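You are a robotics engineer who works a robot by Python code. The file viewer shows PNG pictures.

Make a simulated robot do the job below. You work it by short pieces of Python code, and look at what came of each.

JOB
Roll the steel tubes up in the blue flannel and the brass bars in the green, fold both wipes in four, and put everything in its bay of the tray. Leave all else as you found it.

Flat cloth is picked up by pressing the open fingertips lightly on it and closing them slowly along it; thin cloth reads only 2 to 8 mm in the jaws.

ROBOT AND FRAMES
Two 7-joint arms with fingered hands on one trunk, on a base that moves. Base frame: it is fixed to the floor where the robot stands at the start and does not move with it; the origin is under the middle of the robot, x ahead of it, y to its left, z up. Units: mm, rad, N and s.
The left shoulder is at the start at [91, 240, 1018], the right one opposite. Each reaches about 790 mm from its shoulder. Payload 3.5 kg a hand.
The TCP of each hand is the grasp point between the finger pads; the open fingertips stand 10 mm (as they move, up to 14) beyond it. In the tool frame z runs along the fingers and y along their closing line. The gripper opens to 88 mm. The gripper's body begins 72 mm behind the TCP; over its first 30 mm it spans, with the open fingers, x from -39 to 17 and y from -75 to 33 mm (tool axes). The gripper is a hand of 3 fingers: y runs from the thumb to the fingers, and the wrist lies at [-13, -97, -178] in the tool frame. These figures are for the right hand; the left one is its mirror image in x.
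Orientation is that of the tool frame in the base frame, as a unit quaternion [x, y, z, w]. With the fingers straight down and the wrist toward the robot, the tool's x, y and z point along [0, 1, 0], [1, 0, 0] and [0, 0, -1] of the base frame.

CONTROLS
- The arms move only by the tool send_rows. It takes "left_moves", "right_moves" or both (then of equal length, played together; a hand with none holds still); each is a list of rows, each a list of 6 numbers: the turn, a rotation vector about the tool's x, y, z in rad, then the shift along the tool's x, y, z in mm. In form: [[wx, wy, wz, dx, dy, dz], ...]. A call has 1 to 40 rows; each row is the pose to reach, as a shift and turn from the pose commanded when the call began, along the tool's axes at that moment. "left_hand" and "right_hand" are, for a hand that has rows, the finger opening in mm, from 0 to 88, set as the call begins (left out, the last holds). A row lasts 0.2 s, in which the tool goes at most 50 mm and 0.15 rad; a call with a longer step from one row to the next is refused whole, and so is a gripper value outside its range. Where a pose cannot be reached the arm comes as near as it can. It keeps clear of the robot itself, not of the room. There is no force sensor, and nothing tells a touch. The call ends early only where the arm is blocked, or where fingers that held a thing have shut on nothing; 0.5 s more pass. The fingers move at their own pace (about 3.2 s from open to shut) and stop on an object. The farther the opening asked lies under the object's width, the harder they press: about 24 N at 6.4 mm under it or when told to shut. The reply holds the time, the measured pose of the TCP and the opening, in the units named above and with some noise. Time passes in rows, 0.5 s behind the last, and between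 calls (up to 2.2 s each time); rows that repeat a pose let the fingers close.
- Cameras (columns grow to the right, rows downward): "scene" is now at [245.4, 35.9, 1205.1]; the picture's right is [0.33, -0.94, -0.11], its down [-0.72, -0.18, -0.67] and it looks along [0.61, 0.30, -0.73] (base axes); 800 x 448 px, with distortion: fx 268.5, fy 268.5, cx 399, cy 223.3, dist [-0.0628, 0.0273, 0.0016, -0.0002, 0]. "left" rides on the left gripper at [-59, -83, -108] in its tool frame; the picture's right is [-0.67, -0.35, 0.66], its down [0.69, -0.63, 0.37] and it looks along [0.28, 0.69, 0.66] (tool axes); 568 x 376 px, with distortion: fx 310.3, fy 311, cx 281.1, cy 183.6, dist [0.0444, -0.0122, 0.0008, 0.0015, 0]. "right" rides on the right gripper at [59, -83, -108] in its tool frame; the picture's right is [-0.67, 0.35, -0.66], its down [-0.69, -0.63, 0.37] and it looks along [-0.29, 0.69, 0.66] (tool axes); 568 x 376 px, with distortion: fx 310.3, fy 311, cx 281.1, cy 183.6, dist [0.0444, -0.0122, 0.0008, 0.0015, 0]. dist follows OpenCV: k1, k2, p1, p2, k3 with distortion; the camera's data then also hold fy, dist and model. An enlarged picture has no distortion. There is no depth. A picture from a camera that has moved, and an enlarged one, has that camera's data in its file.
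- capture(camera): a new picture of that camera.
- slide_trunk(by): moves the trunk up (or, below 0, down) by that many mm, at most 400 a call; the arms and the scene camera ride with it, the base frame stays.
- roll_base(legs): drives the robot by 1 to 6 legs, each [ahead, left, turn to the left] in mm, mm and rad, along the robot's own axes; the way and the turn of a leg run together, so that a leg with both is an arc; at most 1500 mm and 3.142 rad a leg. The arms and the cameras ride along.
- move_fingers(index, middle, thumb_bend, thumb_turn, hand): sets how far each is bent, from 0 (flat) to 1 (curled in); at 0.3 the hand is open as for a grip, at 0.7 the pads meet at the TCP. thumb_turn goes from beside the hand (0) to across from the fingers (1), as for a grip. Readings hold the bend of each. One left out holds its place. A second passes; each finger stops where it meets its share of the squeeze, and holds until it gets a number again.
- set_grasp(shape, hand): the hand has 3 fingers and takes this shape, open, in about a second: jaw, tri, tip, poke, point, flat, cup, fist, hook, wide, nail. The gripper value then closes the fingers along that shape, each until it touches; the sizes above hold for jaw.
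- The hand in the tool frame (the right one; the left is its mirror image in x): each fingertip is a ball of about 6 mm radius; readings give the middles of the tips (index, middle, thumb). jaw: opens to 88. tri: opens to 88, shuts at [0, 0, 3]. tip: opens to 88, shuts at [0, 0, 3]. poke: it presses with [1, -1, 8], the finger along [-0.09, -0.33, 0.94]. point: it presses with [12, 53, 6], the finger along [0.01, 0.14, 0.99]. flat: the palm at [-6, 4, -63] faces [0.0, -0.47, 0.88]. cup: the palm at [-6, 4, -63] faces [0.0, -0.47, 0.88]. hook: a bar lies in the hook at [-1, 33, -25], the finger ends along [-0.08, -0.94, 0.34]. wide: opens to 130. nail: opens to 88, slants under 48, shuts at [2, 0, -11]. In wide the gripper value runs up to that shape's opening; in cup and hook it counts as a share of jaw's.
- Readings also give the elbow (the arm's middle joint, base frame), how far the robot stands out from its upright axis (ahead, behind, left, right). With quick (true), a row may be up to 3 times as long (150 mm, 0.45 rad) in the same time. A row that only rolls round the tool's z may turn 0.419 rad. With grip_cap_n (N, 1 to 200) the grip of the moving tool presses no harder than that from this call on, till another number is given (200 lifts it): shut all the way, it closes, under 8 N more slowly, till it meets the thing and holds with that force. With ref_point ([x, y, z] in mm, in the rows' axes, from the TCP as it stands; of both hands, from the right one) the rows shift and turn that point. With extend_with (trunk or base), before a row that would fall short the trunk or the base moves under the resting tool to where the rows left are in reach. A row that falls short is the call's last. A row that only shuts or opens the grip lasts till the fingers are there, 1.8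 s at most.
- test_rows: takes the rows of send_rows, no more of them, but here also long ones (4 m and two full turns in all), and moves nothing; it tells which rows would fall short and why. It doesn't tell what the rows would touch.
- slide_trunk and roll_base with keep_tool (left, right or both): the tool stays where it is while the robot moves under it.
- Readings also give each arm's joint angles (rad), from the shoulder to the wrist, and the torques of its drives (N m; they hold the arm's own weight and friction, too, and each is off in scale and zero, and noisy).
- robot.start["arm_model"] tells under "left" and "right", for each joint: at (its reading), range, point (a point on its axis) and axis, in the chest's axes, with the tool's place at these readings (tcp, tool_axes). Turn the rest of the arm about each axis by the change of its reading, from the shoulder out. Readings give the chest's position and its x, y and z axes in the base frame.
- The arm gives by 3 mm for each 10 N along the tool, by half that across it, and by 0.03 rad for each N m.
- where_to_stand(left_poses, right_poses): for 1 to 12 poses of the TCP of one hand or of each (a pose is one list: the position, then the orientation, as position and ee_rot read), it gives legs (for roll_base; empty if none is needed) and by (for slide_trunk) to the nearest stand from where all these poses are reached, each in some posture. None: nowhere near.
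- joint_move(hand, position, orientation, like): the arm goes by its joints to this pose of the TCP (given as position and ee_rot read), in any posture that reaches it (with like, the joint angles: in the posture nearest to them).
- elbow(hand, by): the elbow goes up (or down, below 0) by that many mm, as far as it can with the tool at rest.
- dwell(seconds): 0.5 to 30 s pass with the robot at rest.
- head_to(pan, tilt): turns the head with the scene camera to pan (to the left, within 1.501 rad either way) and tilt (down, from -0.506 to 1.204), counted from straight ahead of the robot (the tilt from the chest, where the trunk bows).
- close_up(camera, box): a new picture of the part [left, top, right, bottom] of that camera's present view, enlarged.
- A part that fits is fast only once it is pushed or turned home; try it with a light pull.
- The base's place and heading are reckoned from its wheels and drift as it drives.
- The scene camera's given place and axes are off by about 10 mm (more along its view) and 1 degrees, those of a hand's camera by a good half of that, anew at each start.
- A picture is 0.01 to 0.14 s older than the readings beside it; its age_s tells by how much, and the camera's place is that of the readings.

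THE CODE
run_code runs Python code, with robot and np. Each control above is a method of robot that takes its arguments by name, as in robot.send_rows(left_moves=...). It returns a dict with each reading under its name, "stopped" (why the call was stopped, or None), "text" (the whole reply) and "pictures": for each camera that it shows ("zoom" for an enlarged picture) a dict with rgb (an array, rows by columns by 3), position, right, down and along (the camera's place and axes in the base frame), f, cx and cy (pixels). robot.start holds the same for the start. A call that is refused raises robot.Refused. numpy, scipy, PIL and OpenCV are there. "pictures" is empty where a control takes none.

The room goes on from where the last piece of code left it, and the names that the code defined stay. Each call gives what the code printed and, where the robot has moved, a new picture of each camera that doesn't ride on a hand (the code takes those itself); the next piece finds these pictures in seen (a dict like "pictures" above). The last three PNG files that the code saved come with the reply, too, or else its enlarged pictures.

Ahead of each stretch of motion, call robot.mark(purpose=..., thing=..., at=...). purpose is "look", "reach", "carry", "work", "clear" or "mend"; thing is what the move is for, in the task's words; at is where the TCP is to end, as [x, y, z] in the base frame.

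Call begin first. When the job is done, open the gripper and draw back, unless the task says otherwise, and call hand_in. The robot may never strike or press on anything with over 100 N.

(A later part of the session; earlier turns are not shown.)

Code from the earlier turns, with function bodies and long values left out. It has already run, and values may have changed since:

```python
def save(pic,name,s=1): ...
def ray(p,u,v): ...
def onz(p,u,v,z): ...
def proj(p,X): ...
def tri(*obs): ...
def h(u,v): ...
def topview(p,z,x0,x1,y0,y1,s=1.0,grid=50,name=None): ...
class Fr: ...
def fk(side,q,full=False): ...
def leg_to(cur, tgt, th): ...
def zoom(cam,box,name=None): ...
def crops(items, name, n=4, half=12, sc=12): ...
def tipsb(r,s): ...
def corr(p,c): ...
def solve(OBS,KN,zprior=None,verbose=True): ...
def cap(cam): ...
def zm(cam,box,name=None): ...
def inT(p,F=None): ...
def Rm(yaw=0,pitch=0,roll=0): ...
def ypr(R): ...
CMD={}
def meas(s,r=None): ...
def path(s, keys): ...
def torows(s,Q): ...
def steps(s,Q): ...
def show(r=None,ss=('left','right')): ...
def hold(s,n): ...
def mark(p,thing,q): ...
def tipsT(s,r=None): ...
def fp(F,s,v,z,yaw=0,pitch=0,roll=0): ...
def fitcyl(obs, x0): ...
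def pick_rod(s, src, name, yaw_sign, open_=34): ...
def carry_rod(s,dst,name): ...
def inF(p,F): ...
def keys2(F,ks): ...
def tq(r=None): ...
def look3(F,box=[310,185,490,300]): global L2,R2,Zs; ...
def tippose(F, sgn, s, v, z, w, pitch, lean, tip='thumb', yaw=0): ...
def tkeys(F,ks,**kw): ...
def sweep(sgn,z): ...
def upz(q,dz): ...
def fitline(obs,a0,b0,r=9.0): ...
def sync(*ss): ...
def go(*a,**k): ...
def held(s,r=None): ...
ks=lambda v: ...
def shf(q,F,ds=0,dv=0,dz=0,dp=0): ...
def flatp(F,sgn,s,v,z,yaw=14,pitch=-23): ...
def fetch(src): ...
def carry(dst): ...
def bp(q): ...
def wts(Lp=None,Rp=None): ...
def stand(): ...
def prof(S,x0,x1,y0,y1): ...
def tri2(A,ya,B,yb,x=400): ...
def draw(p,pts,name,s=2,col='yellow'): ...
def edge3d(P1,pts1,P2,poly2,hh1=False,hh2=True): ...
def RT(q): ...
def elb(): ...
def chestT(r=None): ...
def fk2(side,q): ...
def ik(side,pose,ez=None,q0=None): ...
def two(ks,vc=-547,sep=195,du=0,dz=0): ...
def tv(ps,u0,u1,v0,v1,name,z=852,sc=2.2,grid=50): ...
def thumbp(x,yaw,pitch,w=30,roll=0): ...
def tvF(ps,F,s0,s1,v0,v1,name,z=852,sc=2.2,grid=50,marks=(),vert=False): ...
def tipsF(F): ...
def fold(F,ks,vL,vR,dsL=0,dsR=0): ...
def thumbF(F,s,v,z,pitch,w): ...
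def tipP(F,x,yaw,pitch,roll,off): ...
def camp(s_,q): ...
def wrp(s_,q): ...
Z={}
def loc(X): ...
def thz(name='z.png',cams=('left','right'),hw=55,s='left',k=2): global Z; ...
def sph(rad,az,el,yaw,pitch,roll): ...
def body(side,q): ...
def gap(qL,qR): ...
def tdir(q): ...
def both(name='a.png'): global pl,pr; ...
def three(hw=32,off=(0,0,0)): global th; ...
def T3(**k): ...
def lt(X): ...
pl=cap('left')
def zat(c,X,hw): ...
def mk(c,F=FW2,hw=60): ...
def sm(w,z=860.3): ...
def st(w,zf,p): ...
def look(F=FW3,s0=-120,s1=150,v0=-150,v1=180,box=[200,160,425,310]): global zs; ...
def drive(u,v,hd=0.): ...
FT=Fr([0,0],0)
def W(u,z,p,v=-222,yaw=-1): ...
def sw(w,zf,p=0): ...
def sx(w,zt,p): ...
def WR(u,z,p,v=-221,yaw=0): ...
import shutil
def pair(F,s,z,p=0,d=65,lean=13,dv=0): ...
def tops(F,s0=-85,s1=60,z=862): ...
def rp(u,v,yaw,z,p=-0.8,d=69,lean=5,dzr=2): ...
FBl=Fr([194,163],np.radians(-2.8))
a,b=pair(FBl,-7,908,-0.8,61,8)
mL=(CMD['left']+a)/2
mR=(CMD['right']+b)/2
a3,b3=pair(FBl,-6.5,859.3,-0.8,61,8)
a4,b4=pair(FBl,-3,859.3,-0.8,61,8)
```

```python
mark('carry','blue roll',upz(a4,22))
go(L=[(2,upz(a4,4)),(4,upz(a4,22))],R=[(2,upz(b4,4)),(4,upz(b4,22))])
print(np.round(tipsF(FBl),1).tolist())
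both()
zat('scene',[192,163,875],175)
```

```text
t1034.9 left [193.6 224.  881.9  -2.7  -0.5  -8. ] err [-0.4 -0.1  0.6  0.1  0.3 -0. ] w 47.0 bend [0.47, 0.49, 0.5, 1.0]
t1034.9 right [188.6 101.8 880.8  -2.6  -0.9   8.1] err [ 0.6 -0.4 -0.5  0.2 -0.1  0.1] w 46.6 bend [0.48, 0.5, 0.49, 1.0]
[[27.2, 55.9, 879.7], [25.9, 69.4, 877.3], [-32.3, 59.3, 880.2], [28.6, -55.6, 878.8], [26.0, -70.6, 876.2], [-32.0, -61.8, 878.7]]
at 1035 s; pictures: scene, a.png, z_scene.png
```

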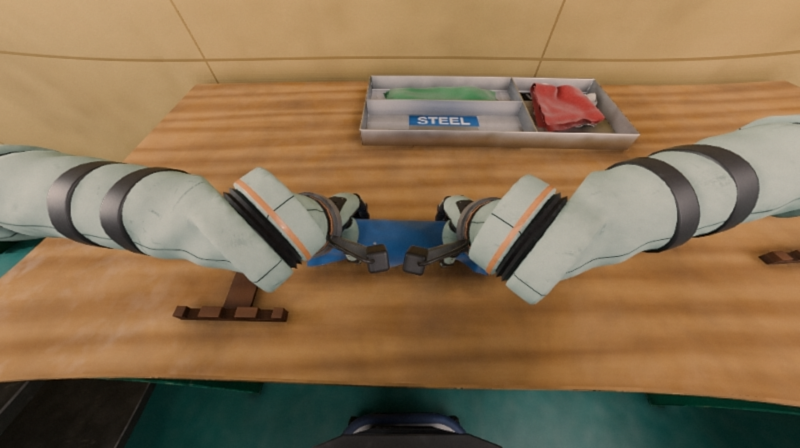

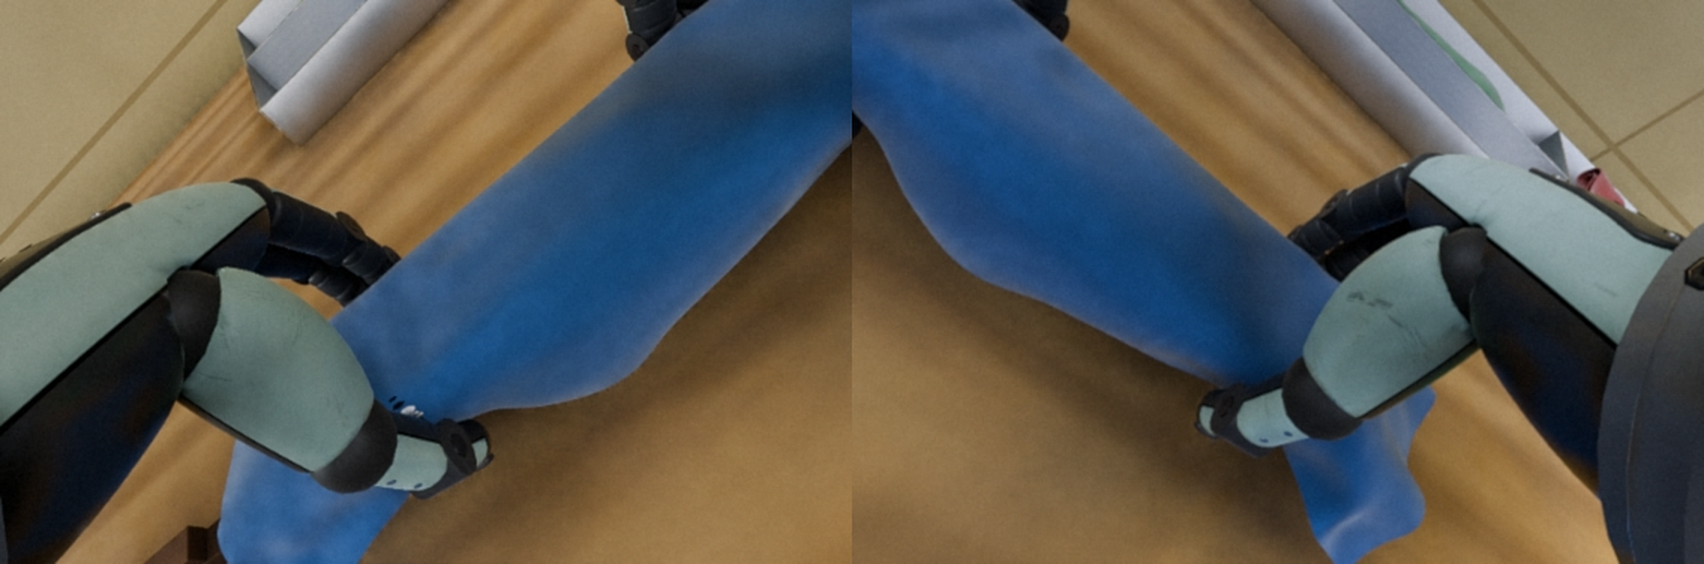

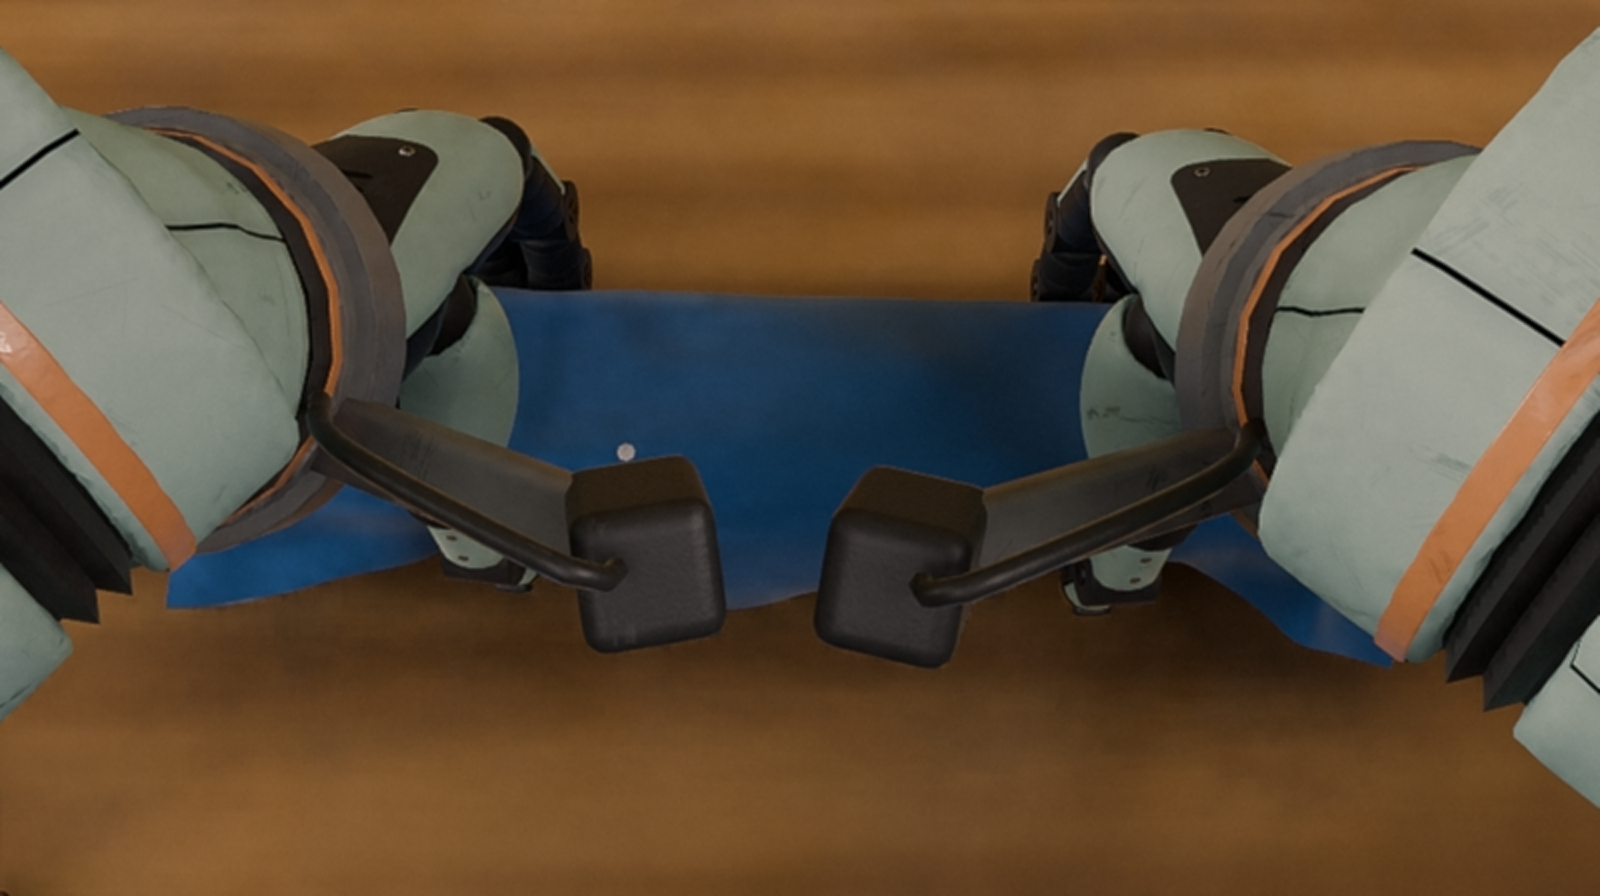

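```python
def rb(u,v,yaw,z,p=-0.8): return rp(u,v,yaw,z,p,61,8,0)
k1=rb(210,161,-2.6,920); k2=rb(300,158,-2.2,938); k3=rb(402,156,-1.7,938)
mark('carry','blue roll',rb(505,60,-1.7,866)[0])
go(L=[(3,k1[0]),(4,k2[0]),(4,k3[0])],R=[(3,k1[1]),(4,k2[1]),(4,k3[1])])
drive(-158,63)
show(); elb()
both()
zat('scene',[520,58,900],230)
tvF([Z['scene']],FT,400,700,-160,280,'g3.png',z=888,sc=2.6,grid=25)
```

```text
t1038.1 left [403.8 216.8 938.3  -1.7  -0.9  -8.2] err [-0.  -0.2  0.3 -0.  -0.1 -0.2] w 47.0 bend [0.47, 0.49, 0.5, 1.0]
t1038.1 right [400.3  94.4 937.6  -2.   -0.9   7.9] err [ 0.1 -0.7 -0.4 -0.3 -0.1 -0.1] w 46.2 bend [0.48, 0.5, 0.49, 1.0]
None (array([-155.8,   62.3]), np.float64(0.0244502600625628))
t1043.9 left [502.5 121.5 938.5  -1.8  -1.   -8.3] err [0. 0. 0. 0. 0. 0.] w 47.0 bend [0.47, 0.49, 0.5, 1.0]
t1043.9 right [499.5  -0.8 937.8  -1.7  -1.    7.9] err [0. 0. 0. 0. 0. 0.] w 46.2 bend [0.48, 0.5, 0.49, 1.0]
elbows [ 246.7  400.3 1060. ] [ 242.4 -275.5 1069. ] 
 jl [1.709, 0.803, -1.056, 1.541, 1.518, -1.587, 1.606] 
 jr [1.735, 0.829, -1.105, 1.569, 1.525, -1.597, 1.688]
at 1045 s; pictures: scene, a.png, z_scene.png, g3.png
```

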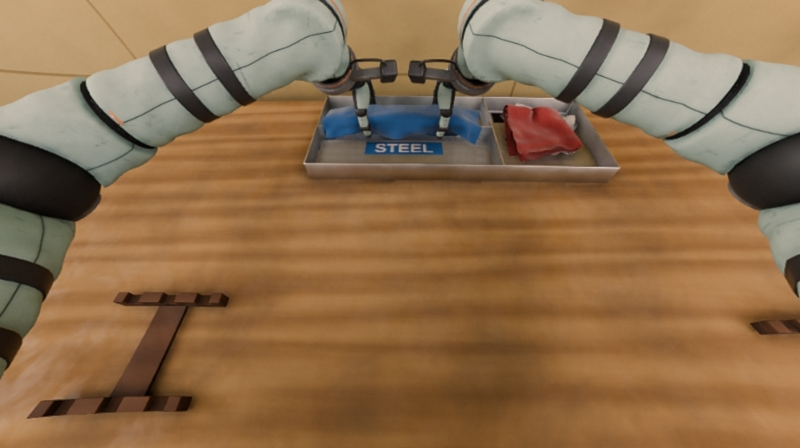

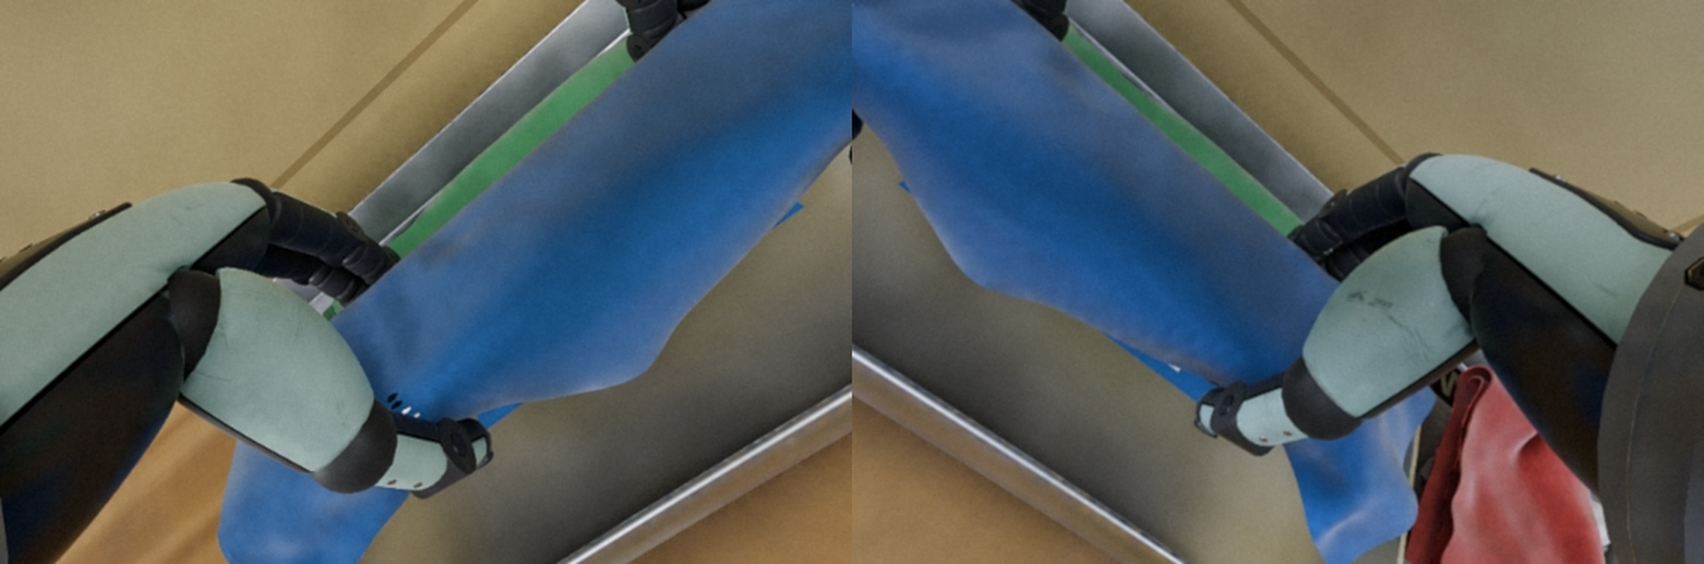

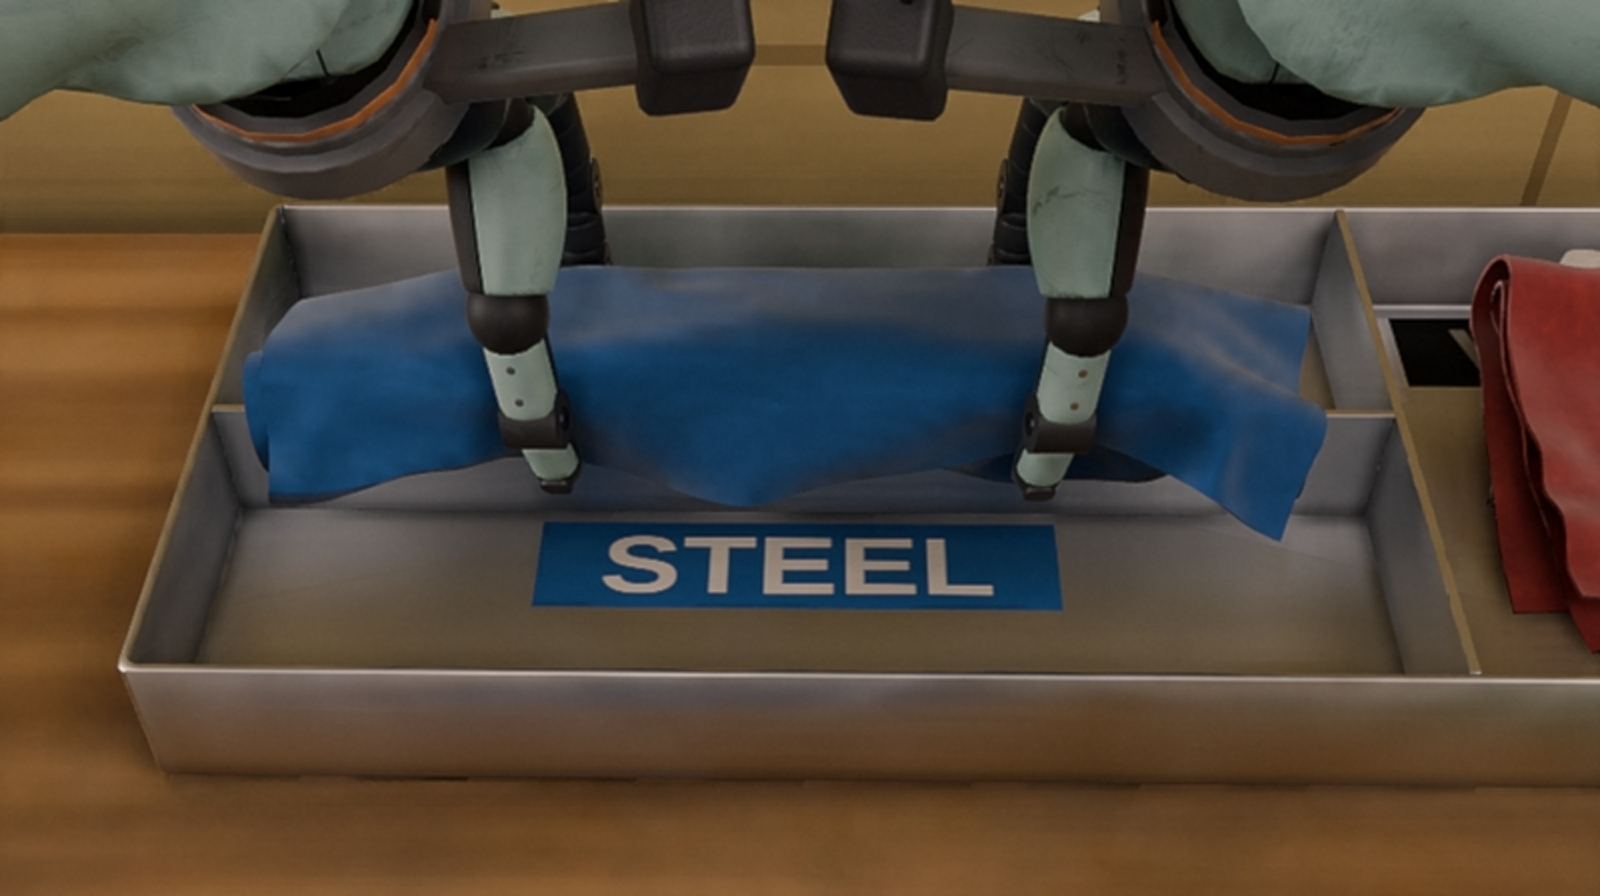

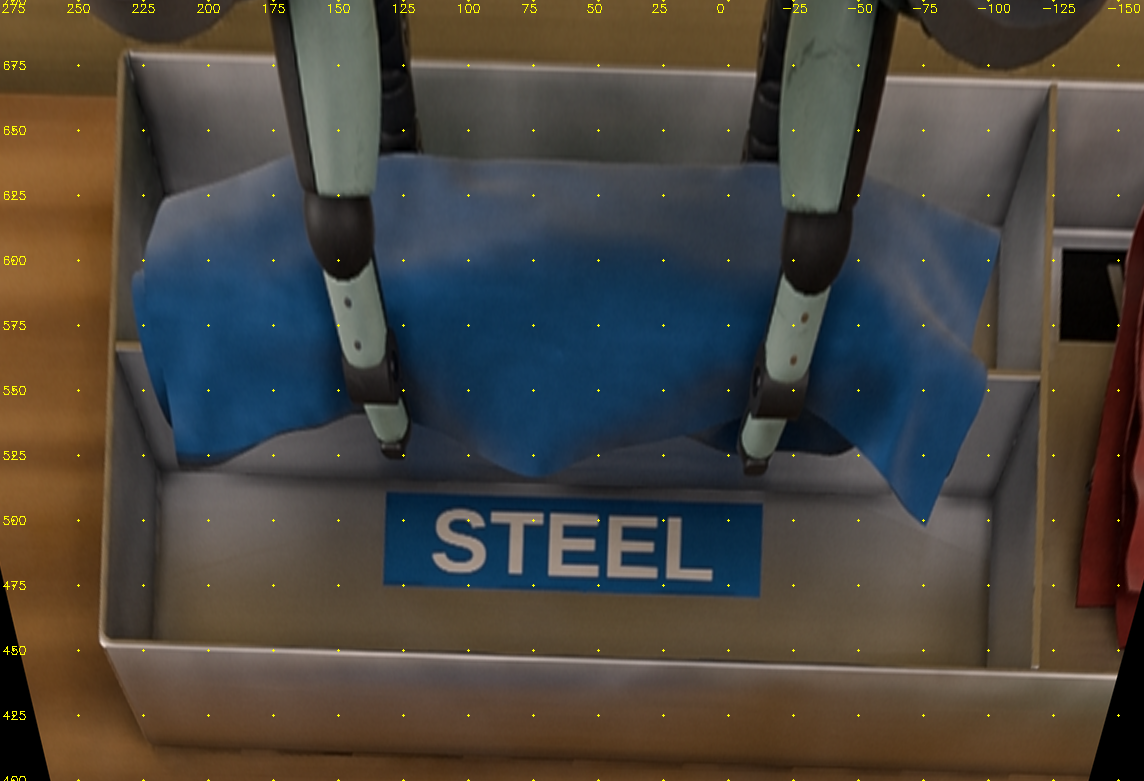

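```python
k1=rb(503,56,-1.7,905); k2=rb(503,56,-1.7,874); k3=rb(502.5,56,-1.7,866.5)
mark('carry','blue roll',k3[0])
go(L=[(3,k1[0]),(3,k2[0]),(2,k3[0])],R=[(3,k1[1]),(3,k2[1]),(2,k3[1])])
mark('clear','blue roll',k3[0])
go(L=[(5,k3[0])],R=[(5,k3[1])],lh=68,rh=68)
print(np.round(tipsF(FT),1).tolist())
both()
zat('scene',[520,58,890],230)
```

```text
t1047.4 left [504.6 116.5 866.5  -1.8  -0.6  -7.9] err [ 0.3 -0.5 -0.  -0.1  0.2  0.1] w 47.0 bend [0.47, 0.49, 0.5, 1.0]
t1047.4 right [500.4  -5.7 866.7  -1.7  -1.    7.9] err [-0.3 -0.7  0.2 -0.  -0.2 -0.1] w 46.2 bend [0.48, 0.5, 0.49, 1.0]
t1049.2 left [503.6 116.3 866.5  -1.9  -1.   -7.7] err [-0.7 -0.7 -0.  -0.2 -0.2  0.3] w 67.0 bend [0.39, 0.39, 0.4, 0.98]
t1049.2 right [499.9  -6.  867.2  -1.7  -1.    7.9] err [-0.8 -1.   0.7 -0.  -0.2 -0.1] w 68.1 bend [0.39, 0.4, 0.39, 0.99]
[[543.8, 109.3, 864.9], [544.0, 123.7, 863.4], [461.7, 117.0, 863.3], [540.1, -2.0, 864.8], [538.5, -15.6, 863.6], [458.8, -4.0, 863.2]]
at 1049 s; pictures: scene, a.png, z_scene.png
```

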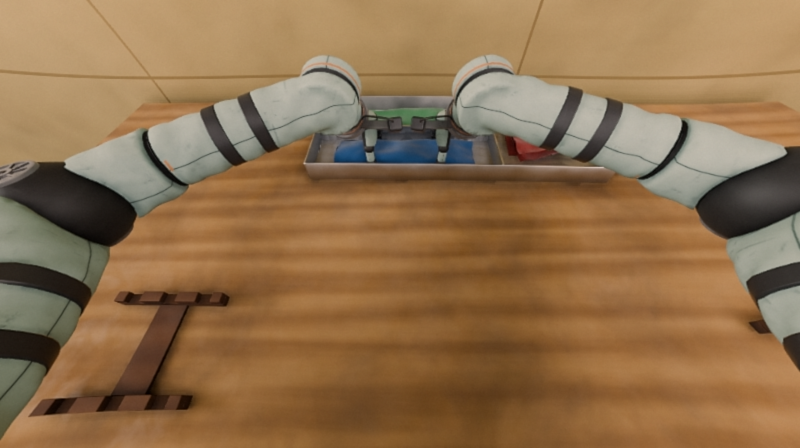

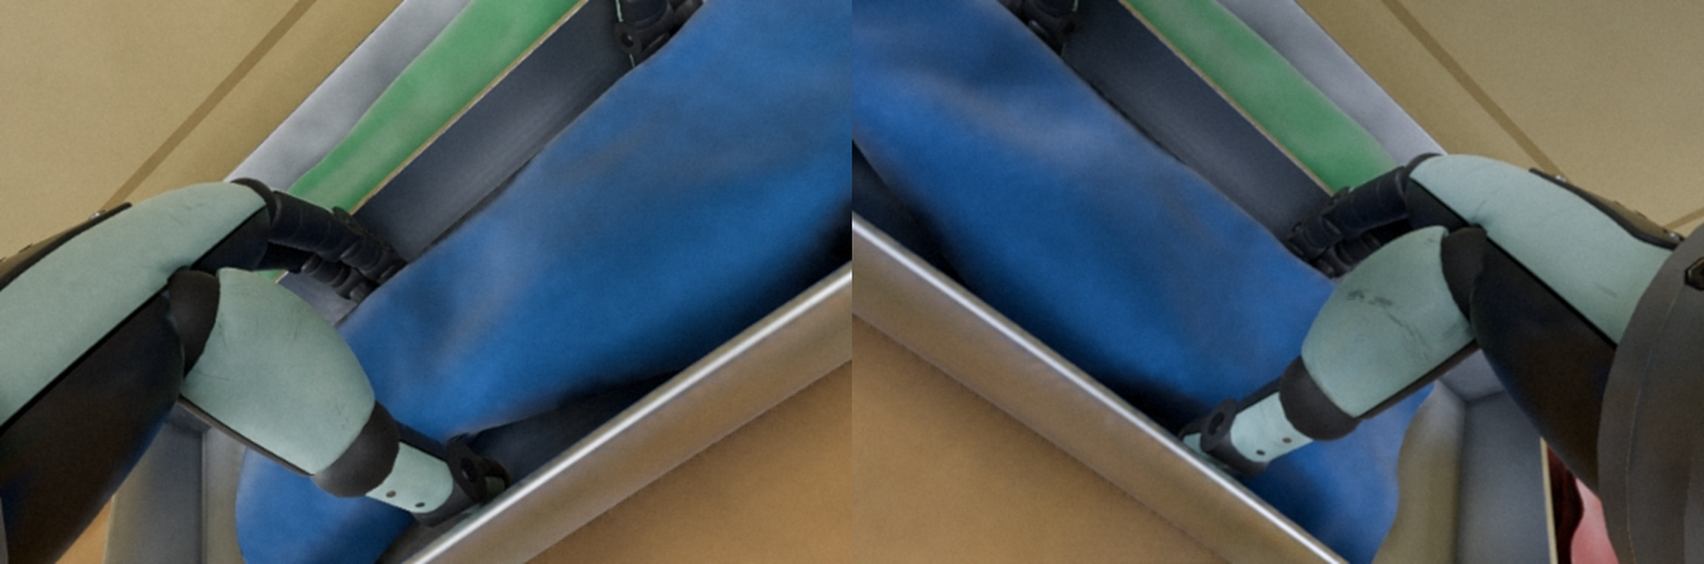

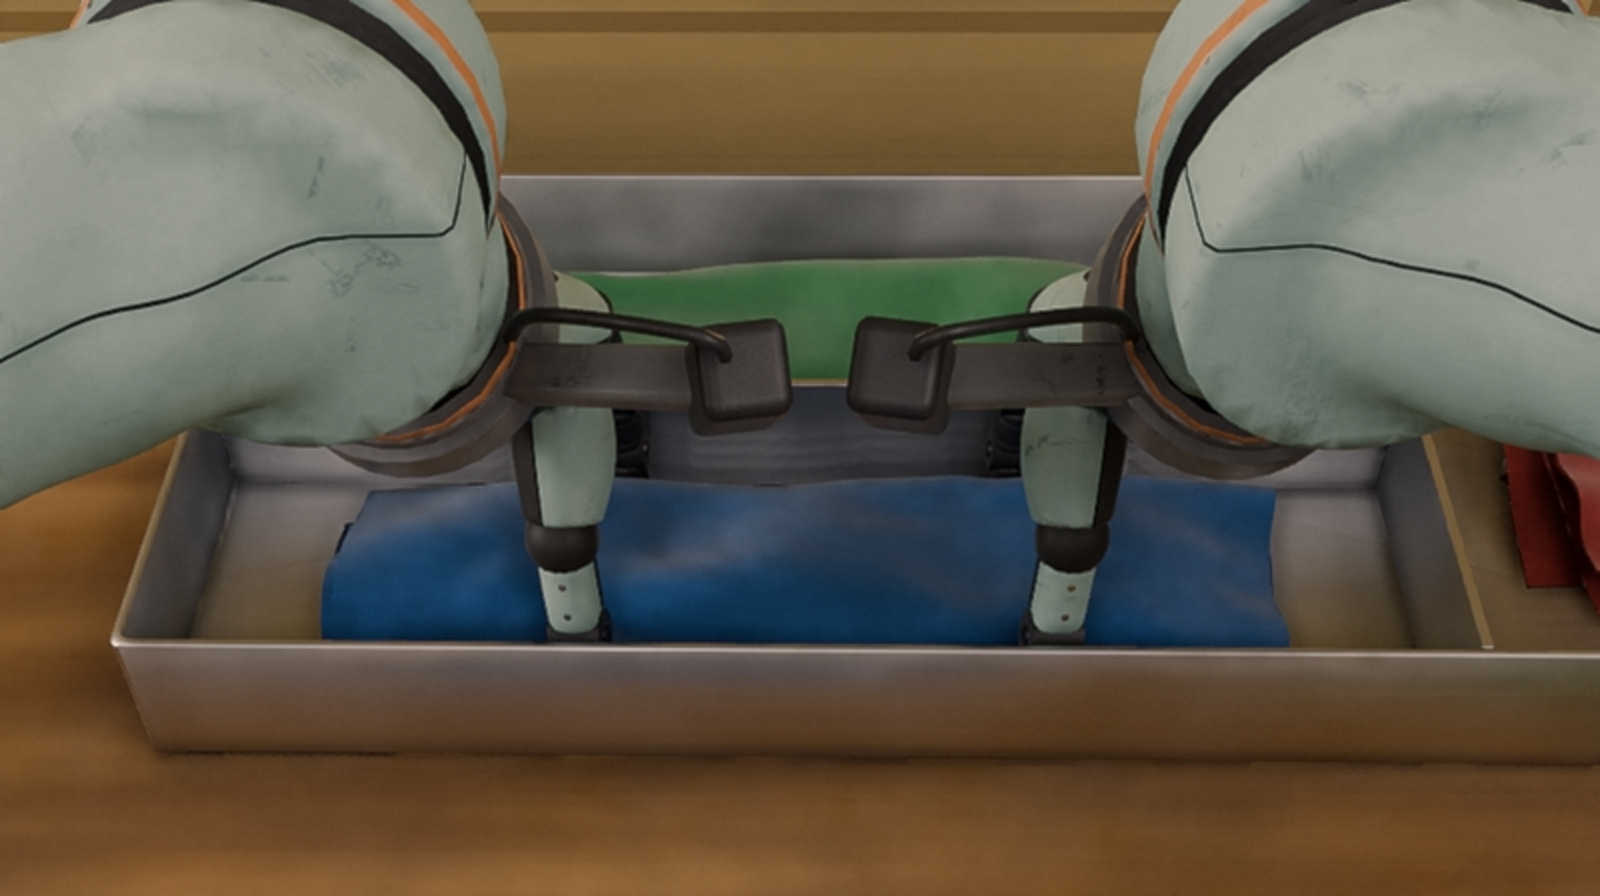

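```python
k4=rb(503.5,56,-1.7,872); k5=rb(504,56,-1.7,905); k6=rb(510,56,-1.7,975)
mark('clear','blue roll',k6[0])
go(L=[(2,k4[0]),(3,k5[0]),(3,k6[0])],R=[(2,k4[1]),(3,k5[1]),(3,k6[1])],lh=72,rh=72)
both()
zat('scene',[550,-40,880],330)
```

```text
t1051.3 left [512.1 116.7 974.7  -1.8  -0.8  -7.7] err [ 0.3 -0.3 -0.3 -0.1  0.   0.3] w 71.0 bend [0.37, 0.37, 0.38, 0.98]
t1051.3 right [508.1  -5.9 975.4  -1.6  -0.8   7.9] err [-0.1 -0.9  0.4  0.1 -0.  -0.1] w 72.5 bend [0.37, 0.37, 0.37, 0.98]
at 1051 s; pictures: scene, a.png, z_scene.png
```

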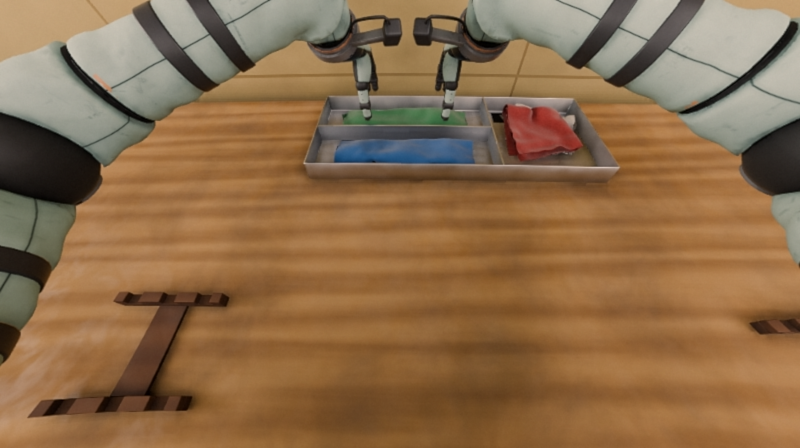

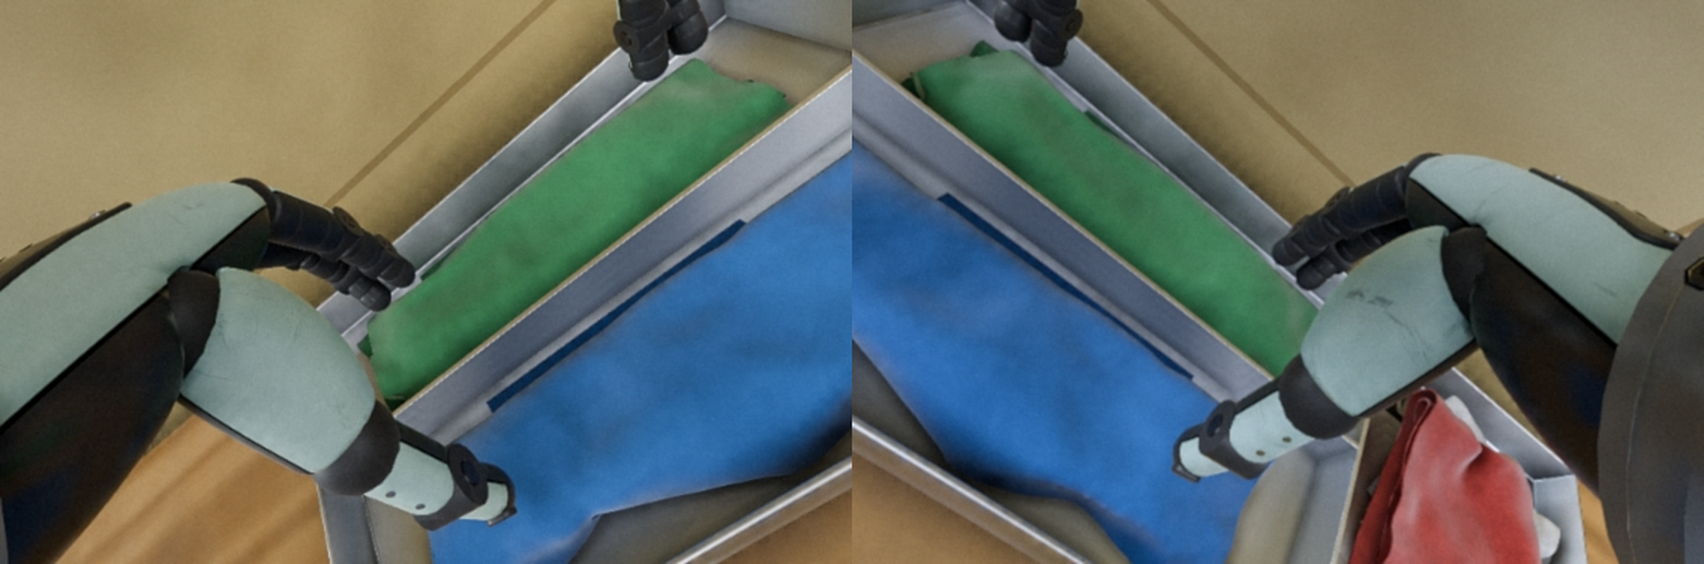

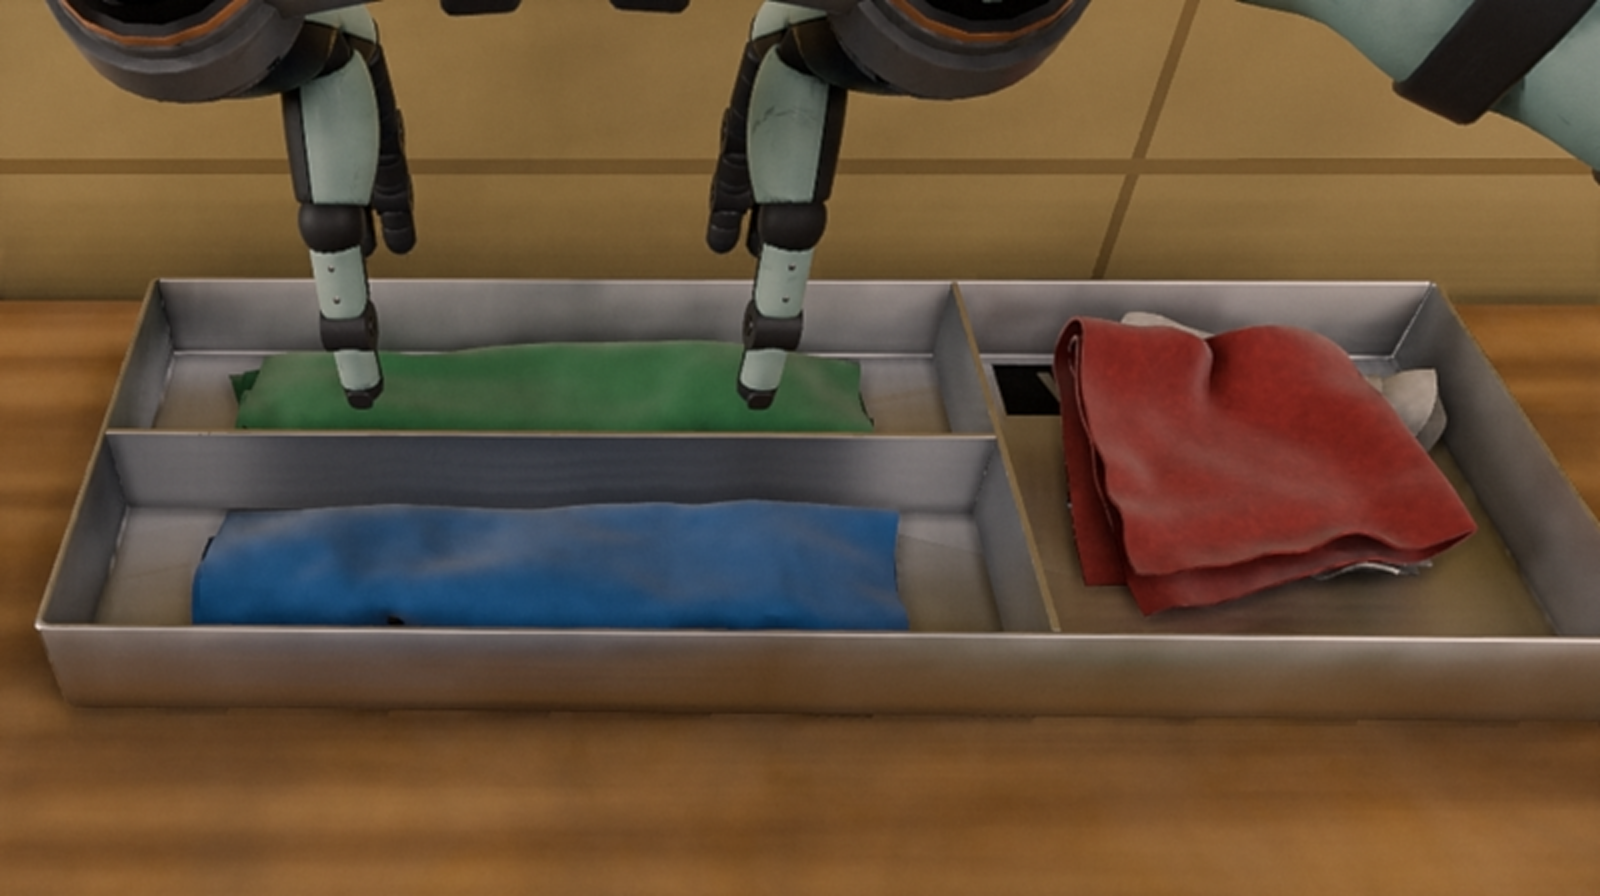

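```python
zat('left',[478,118,868],55)
zat('scene',[490,120,872],90)
zat('right',[485,0,868],90)
```

```text
at 1051 s; pictures: z_left.png, z_scene.png, z_right.png
```

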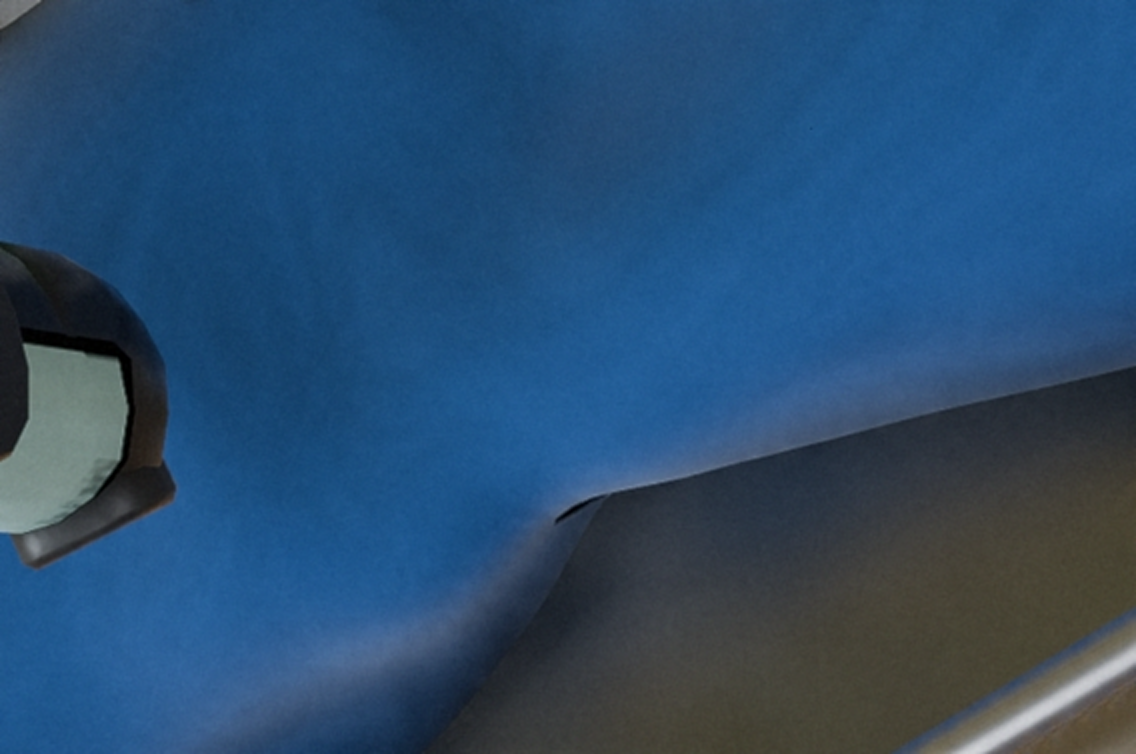

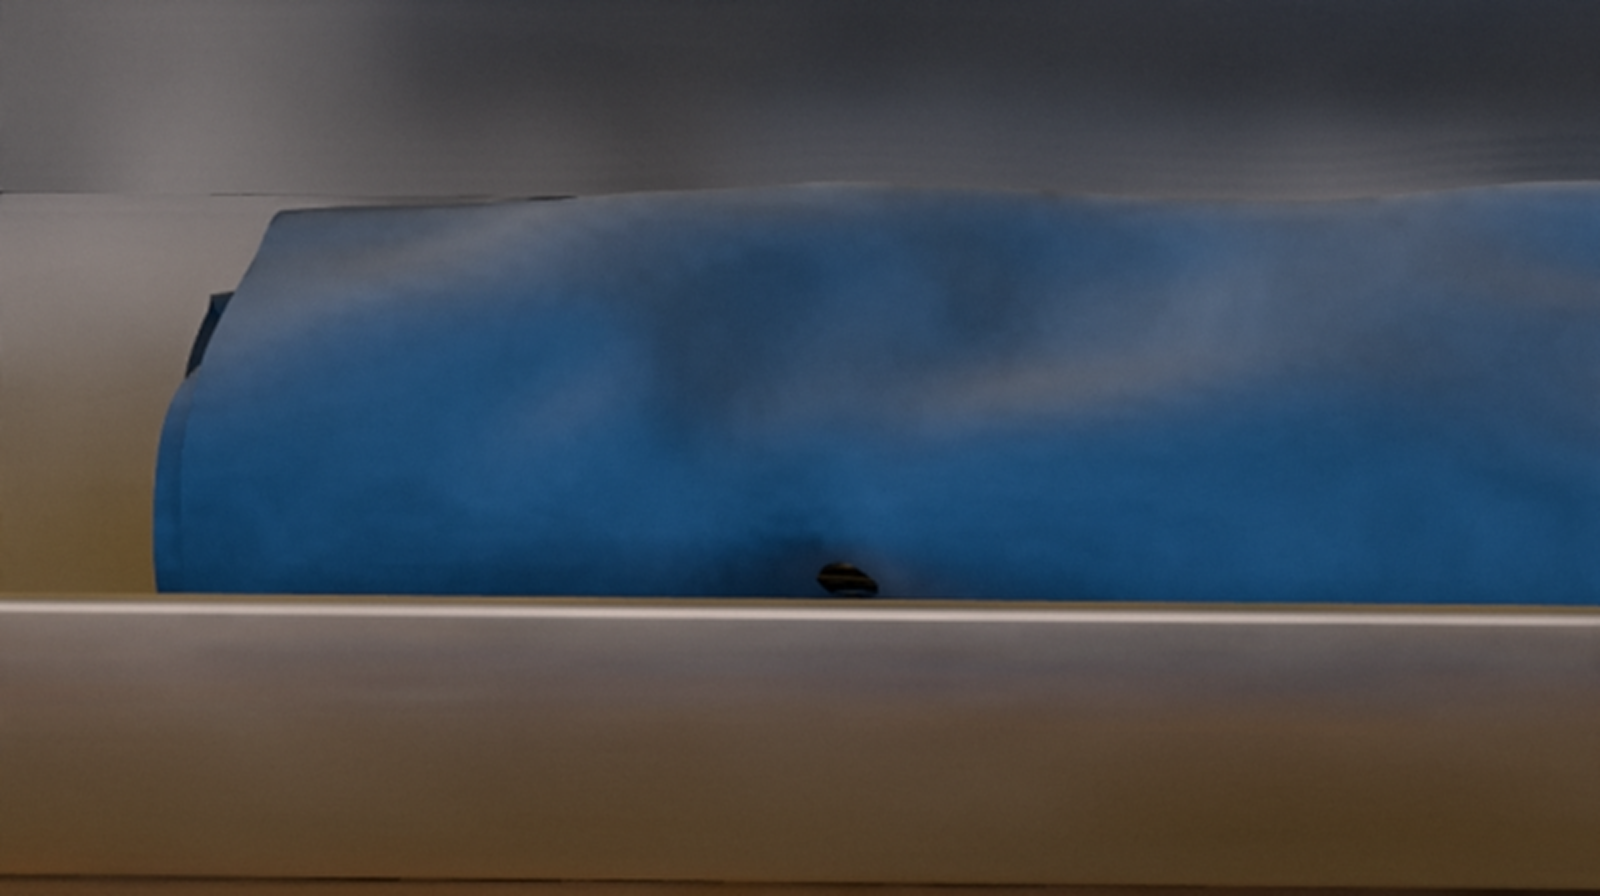

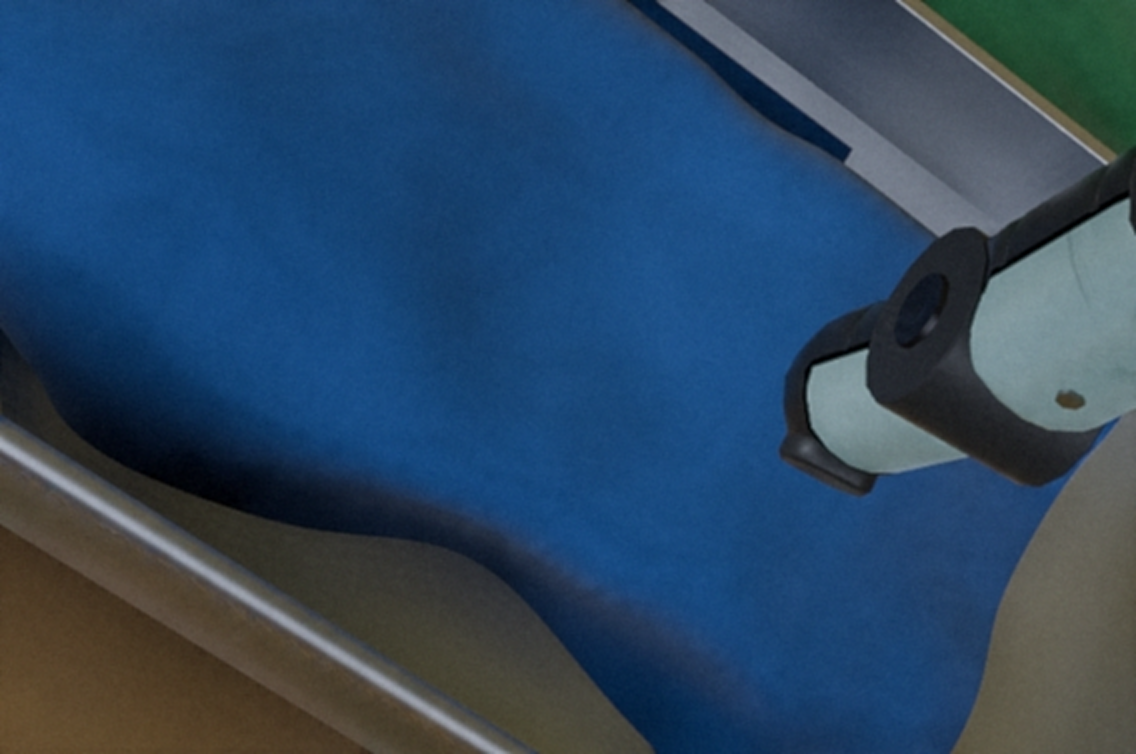

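```python
Lf=np.array([335,240,1010,0,-5,0.]); Rf=np.array([335,-115,1010,0,-5,0.])
mark('clear','tray',Lf)
go(L=[(8,Lf)],R=[(8,Rf)],lh=88,rh=88)
elb()
zat('scene',[550,-40,880],330)
shutil.copy('z_scene.png','g1.png')
zat('right',[570,-225,870],130)
zat('scene',[570,-225,870],130)
```

```text
t1053.4 left [ 335.5  239.6 1010.    -0.1   -5.    -0.2] err [ 0.5 -0.4 -0.  -0.1  0.  -0.2] w 82.9 bend [0.3, 0.31, 0.33, 0.97]
t1053.4 right [ 335.  -115.9 1010.1   -0.3   -4.9    0.1] err [-0.  -0.9  0.1 -0.3  0.1  0.1] w 87.3 bend [0.3, 0.3, 0.33, 0.97]
elbows [ 143.7  526.4 1134. ] [ 135.8 -399.7 1138. ] 
 jl [1.817, 1.393, -1.0, 2.307, 1.888, -1.864, 1.95] 
 jr [1.836, 1.414, -1.028, 2.307, 1.88, -1.838, 1.929]
at 1053 s; pictures: scene, g1.png, z_right.png, z_scene.png
```

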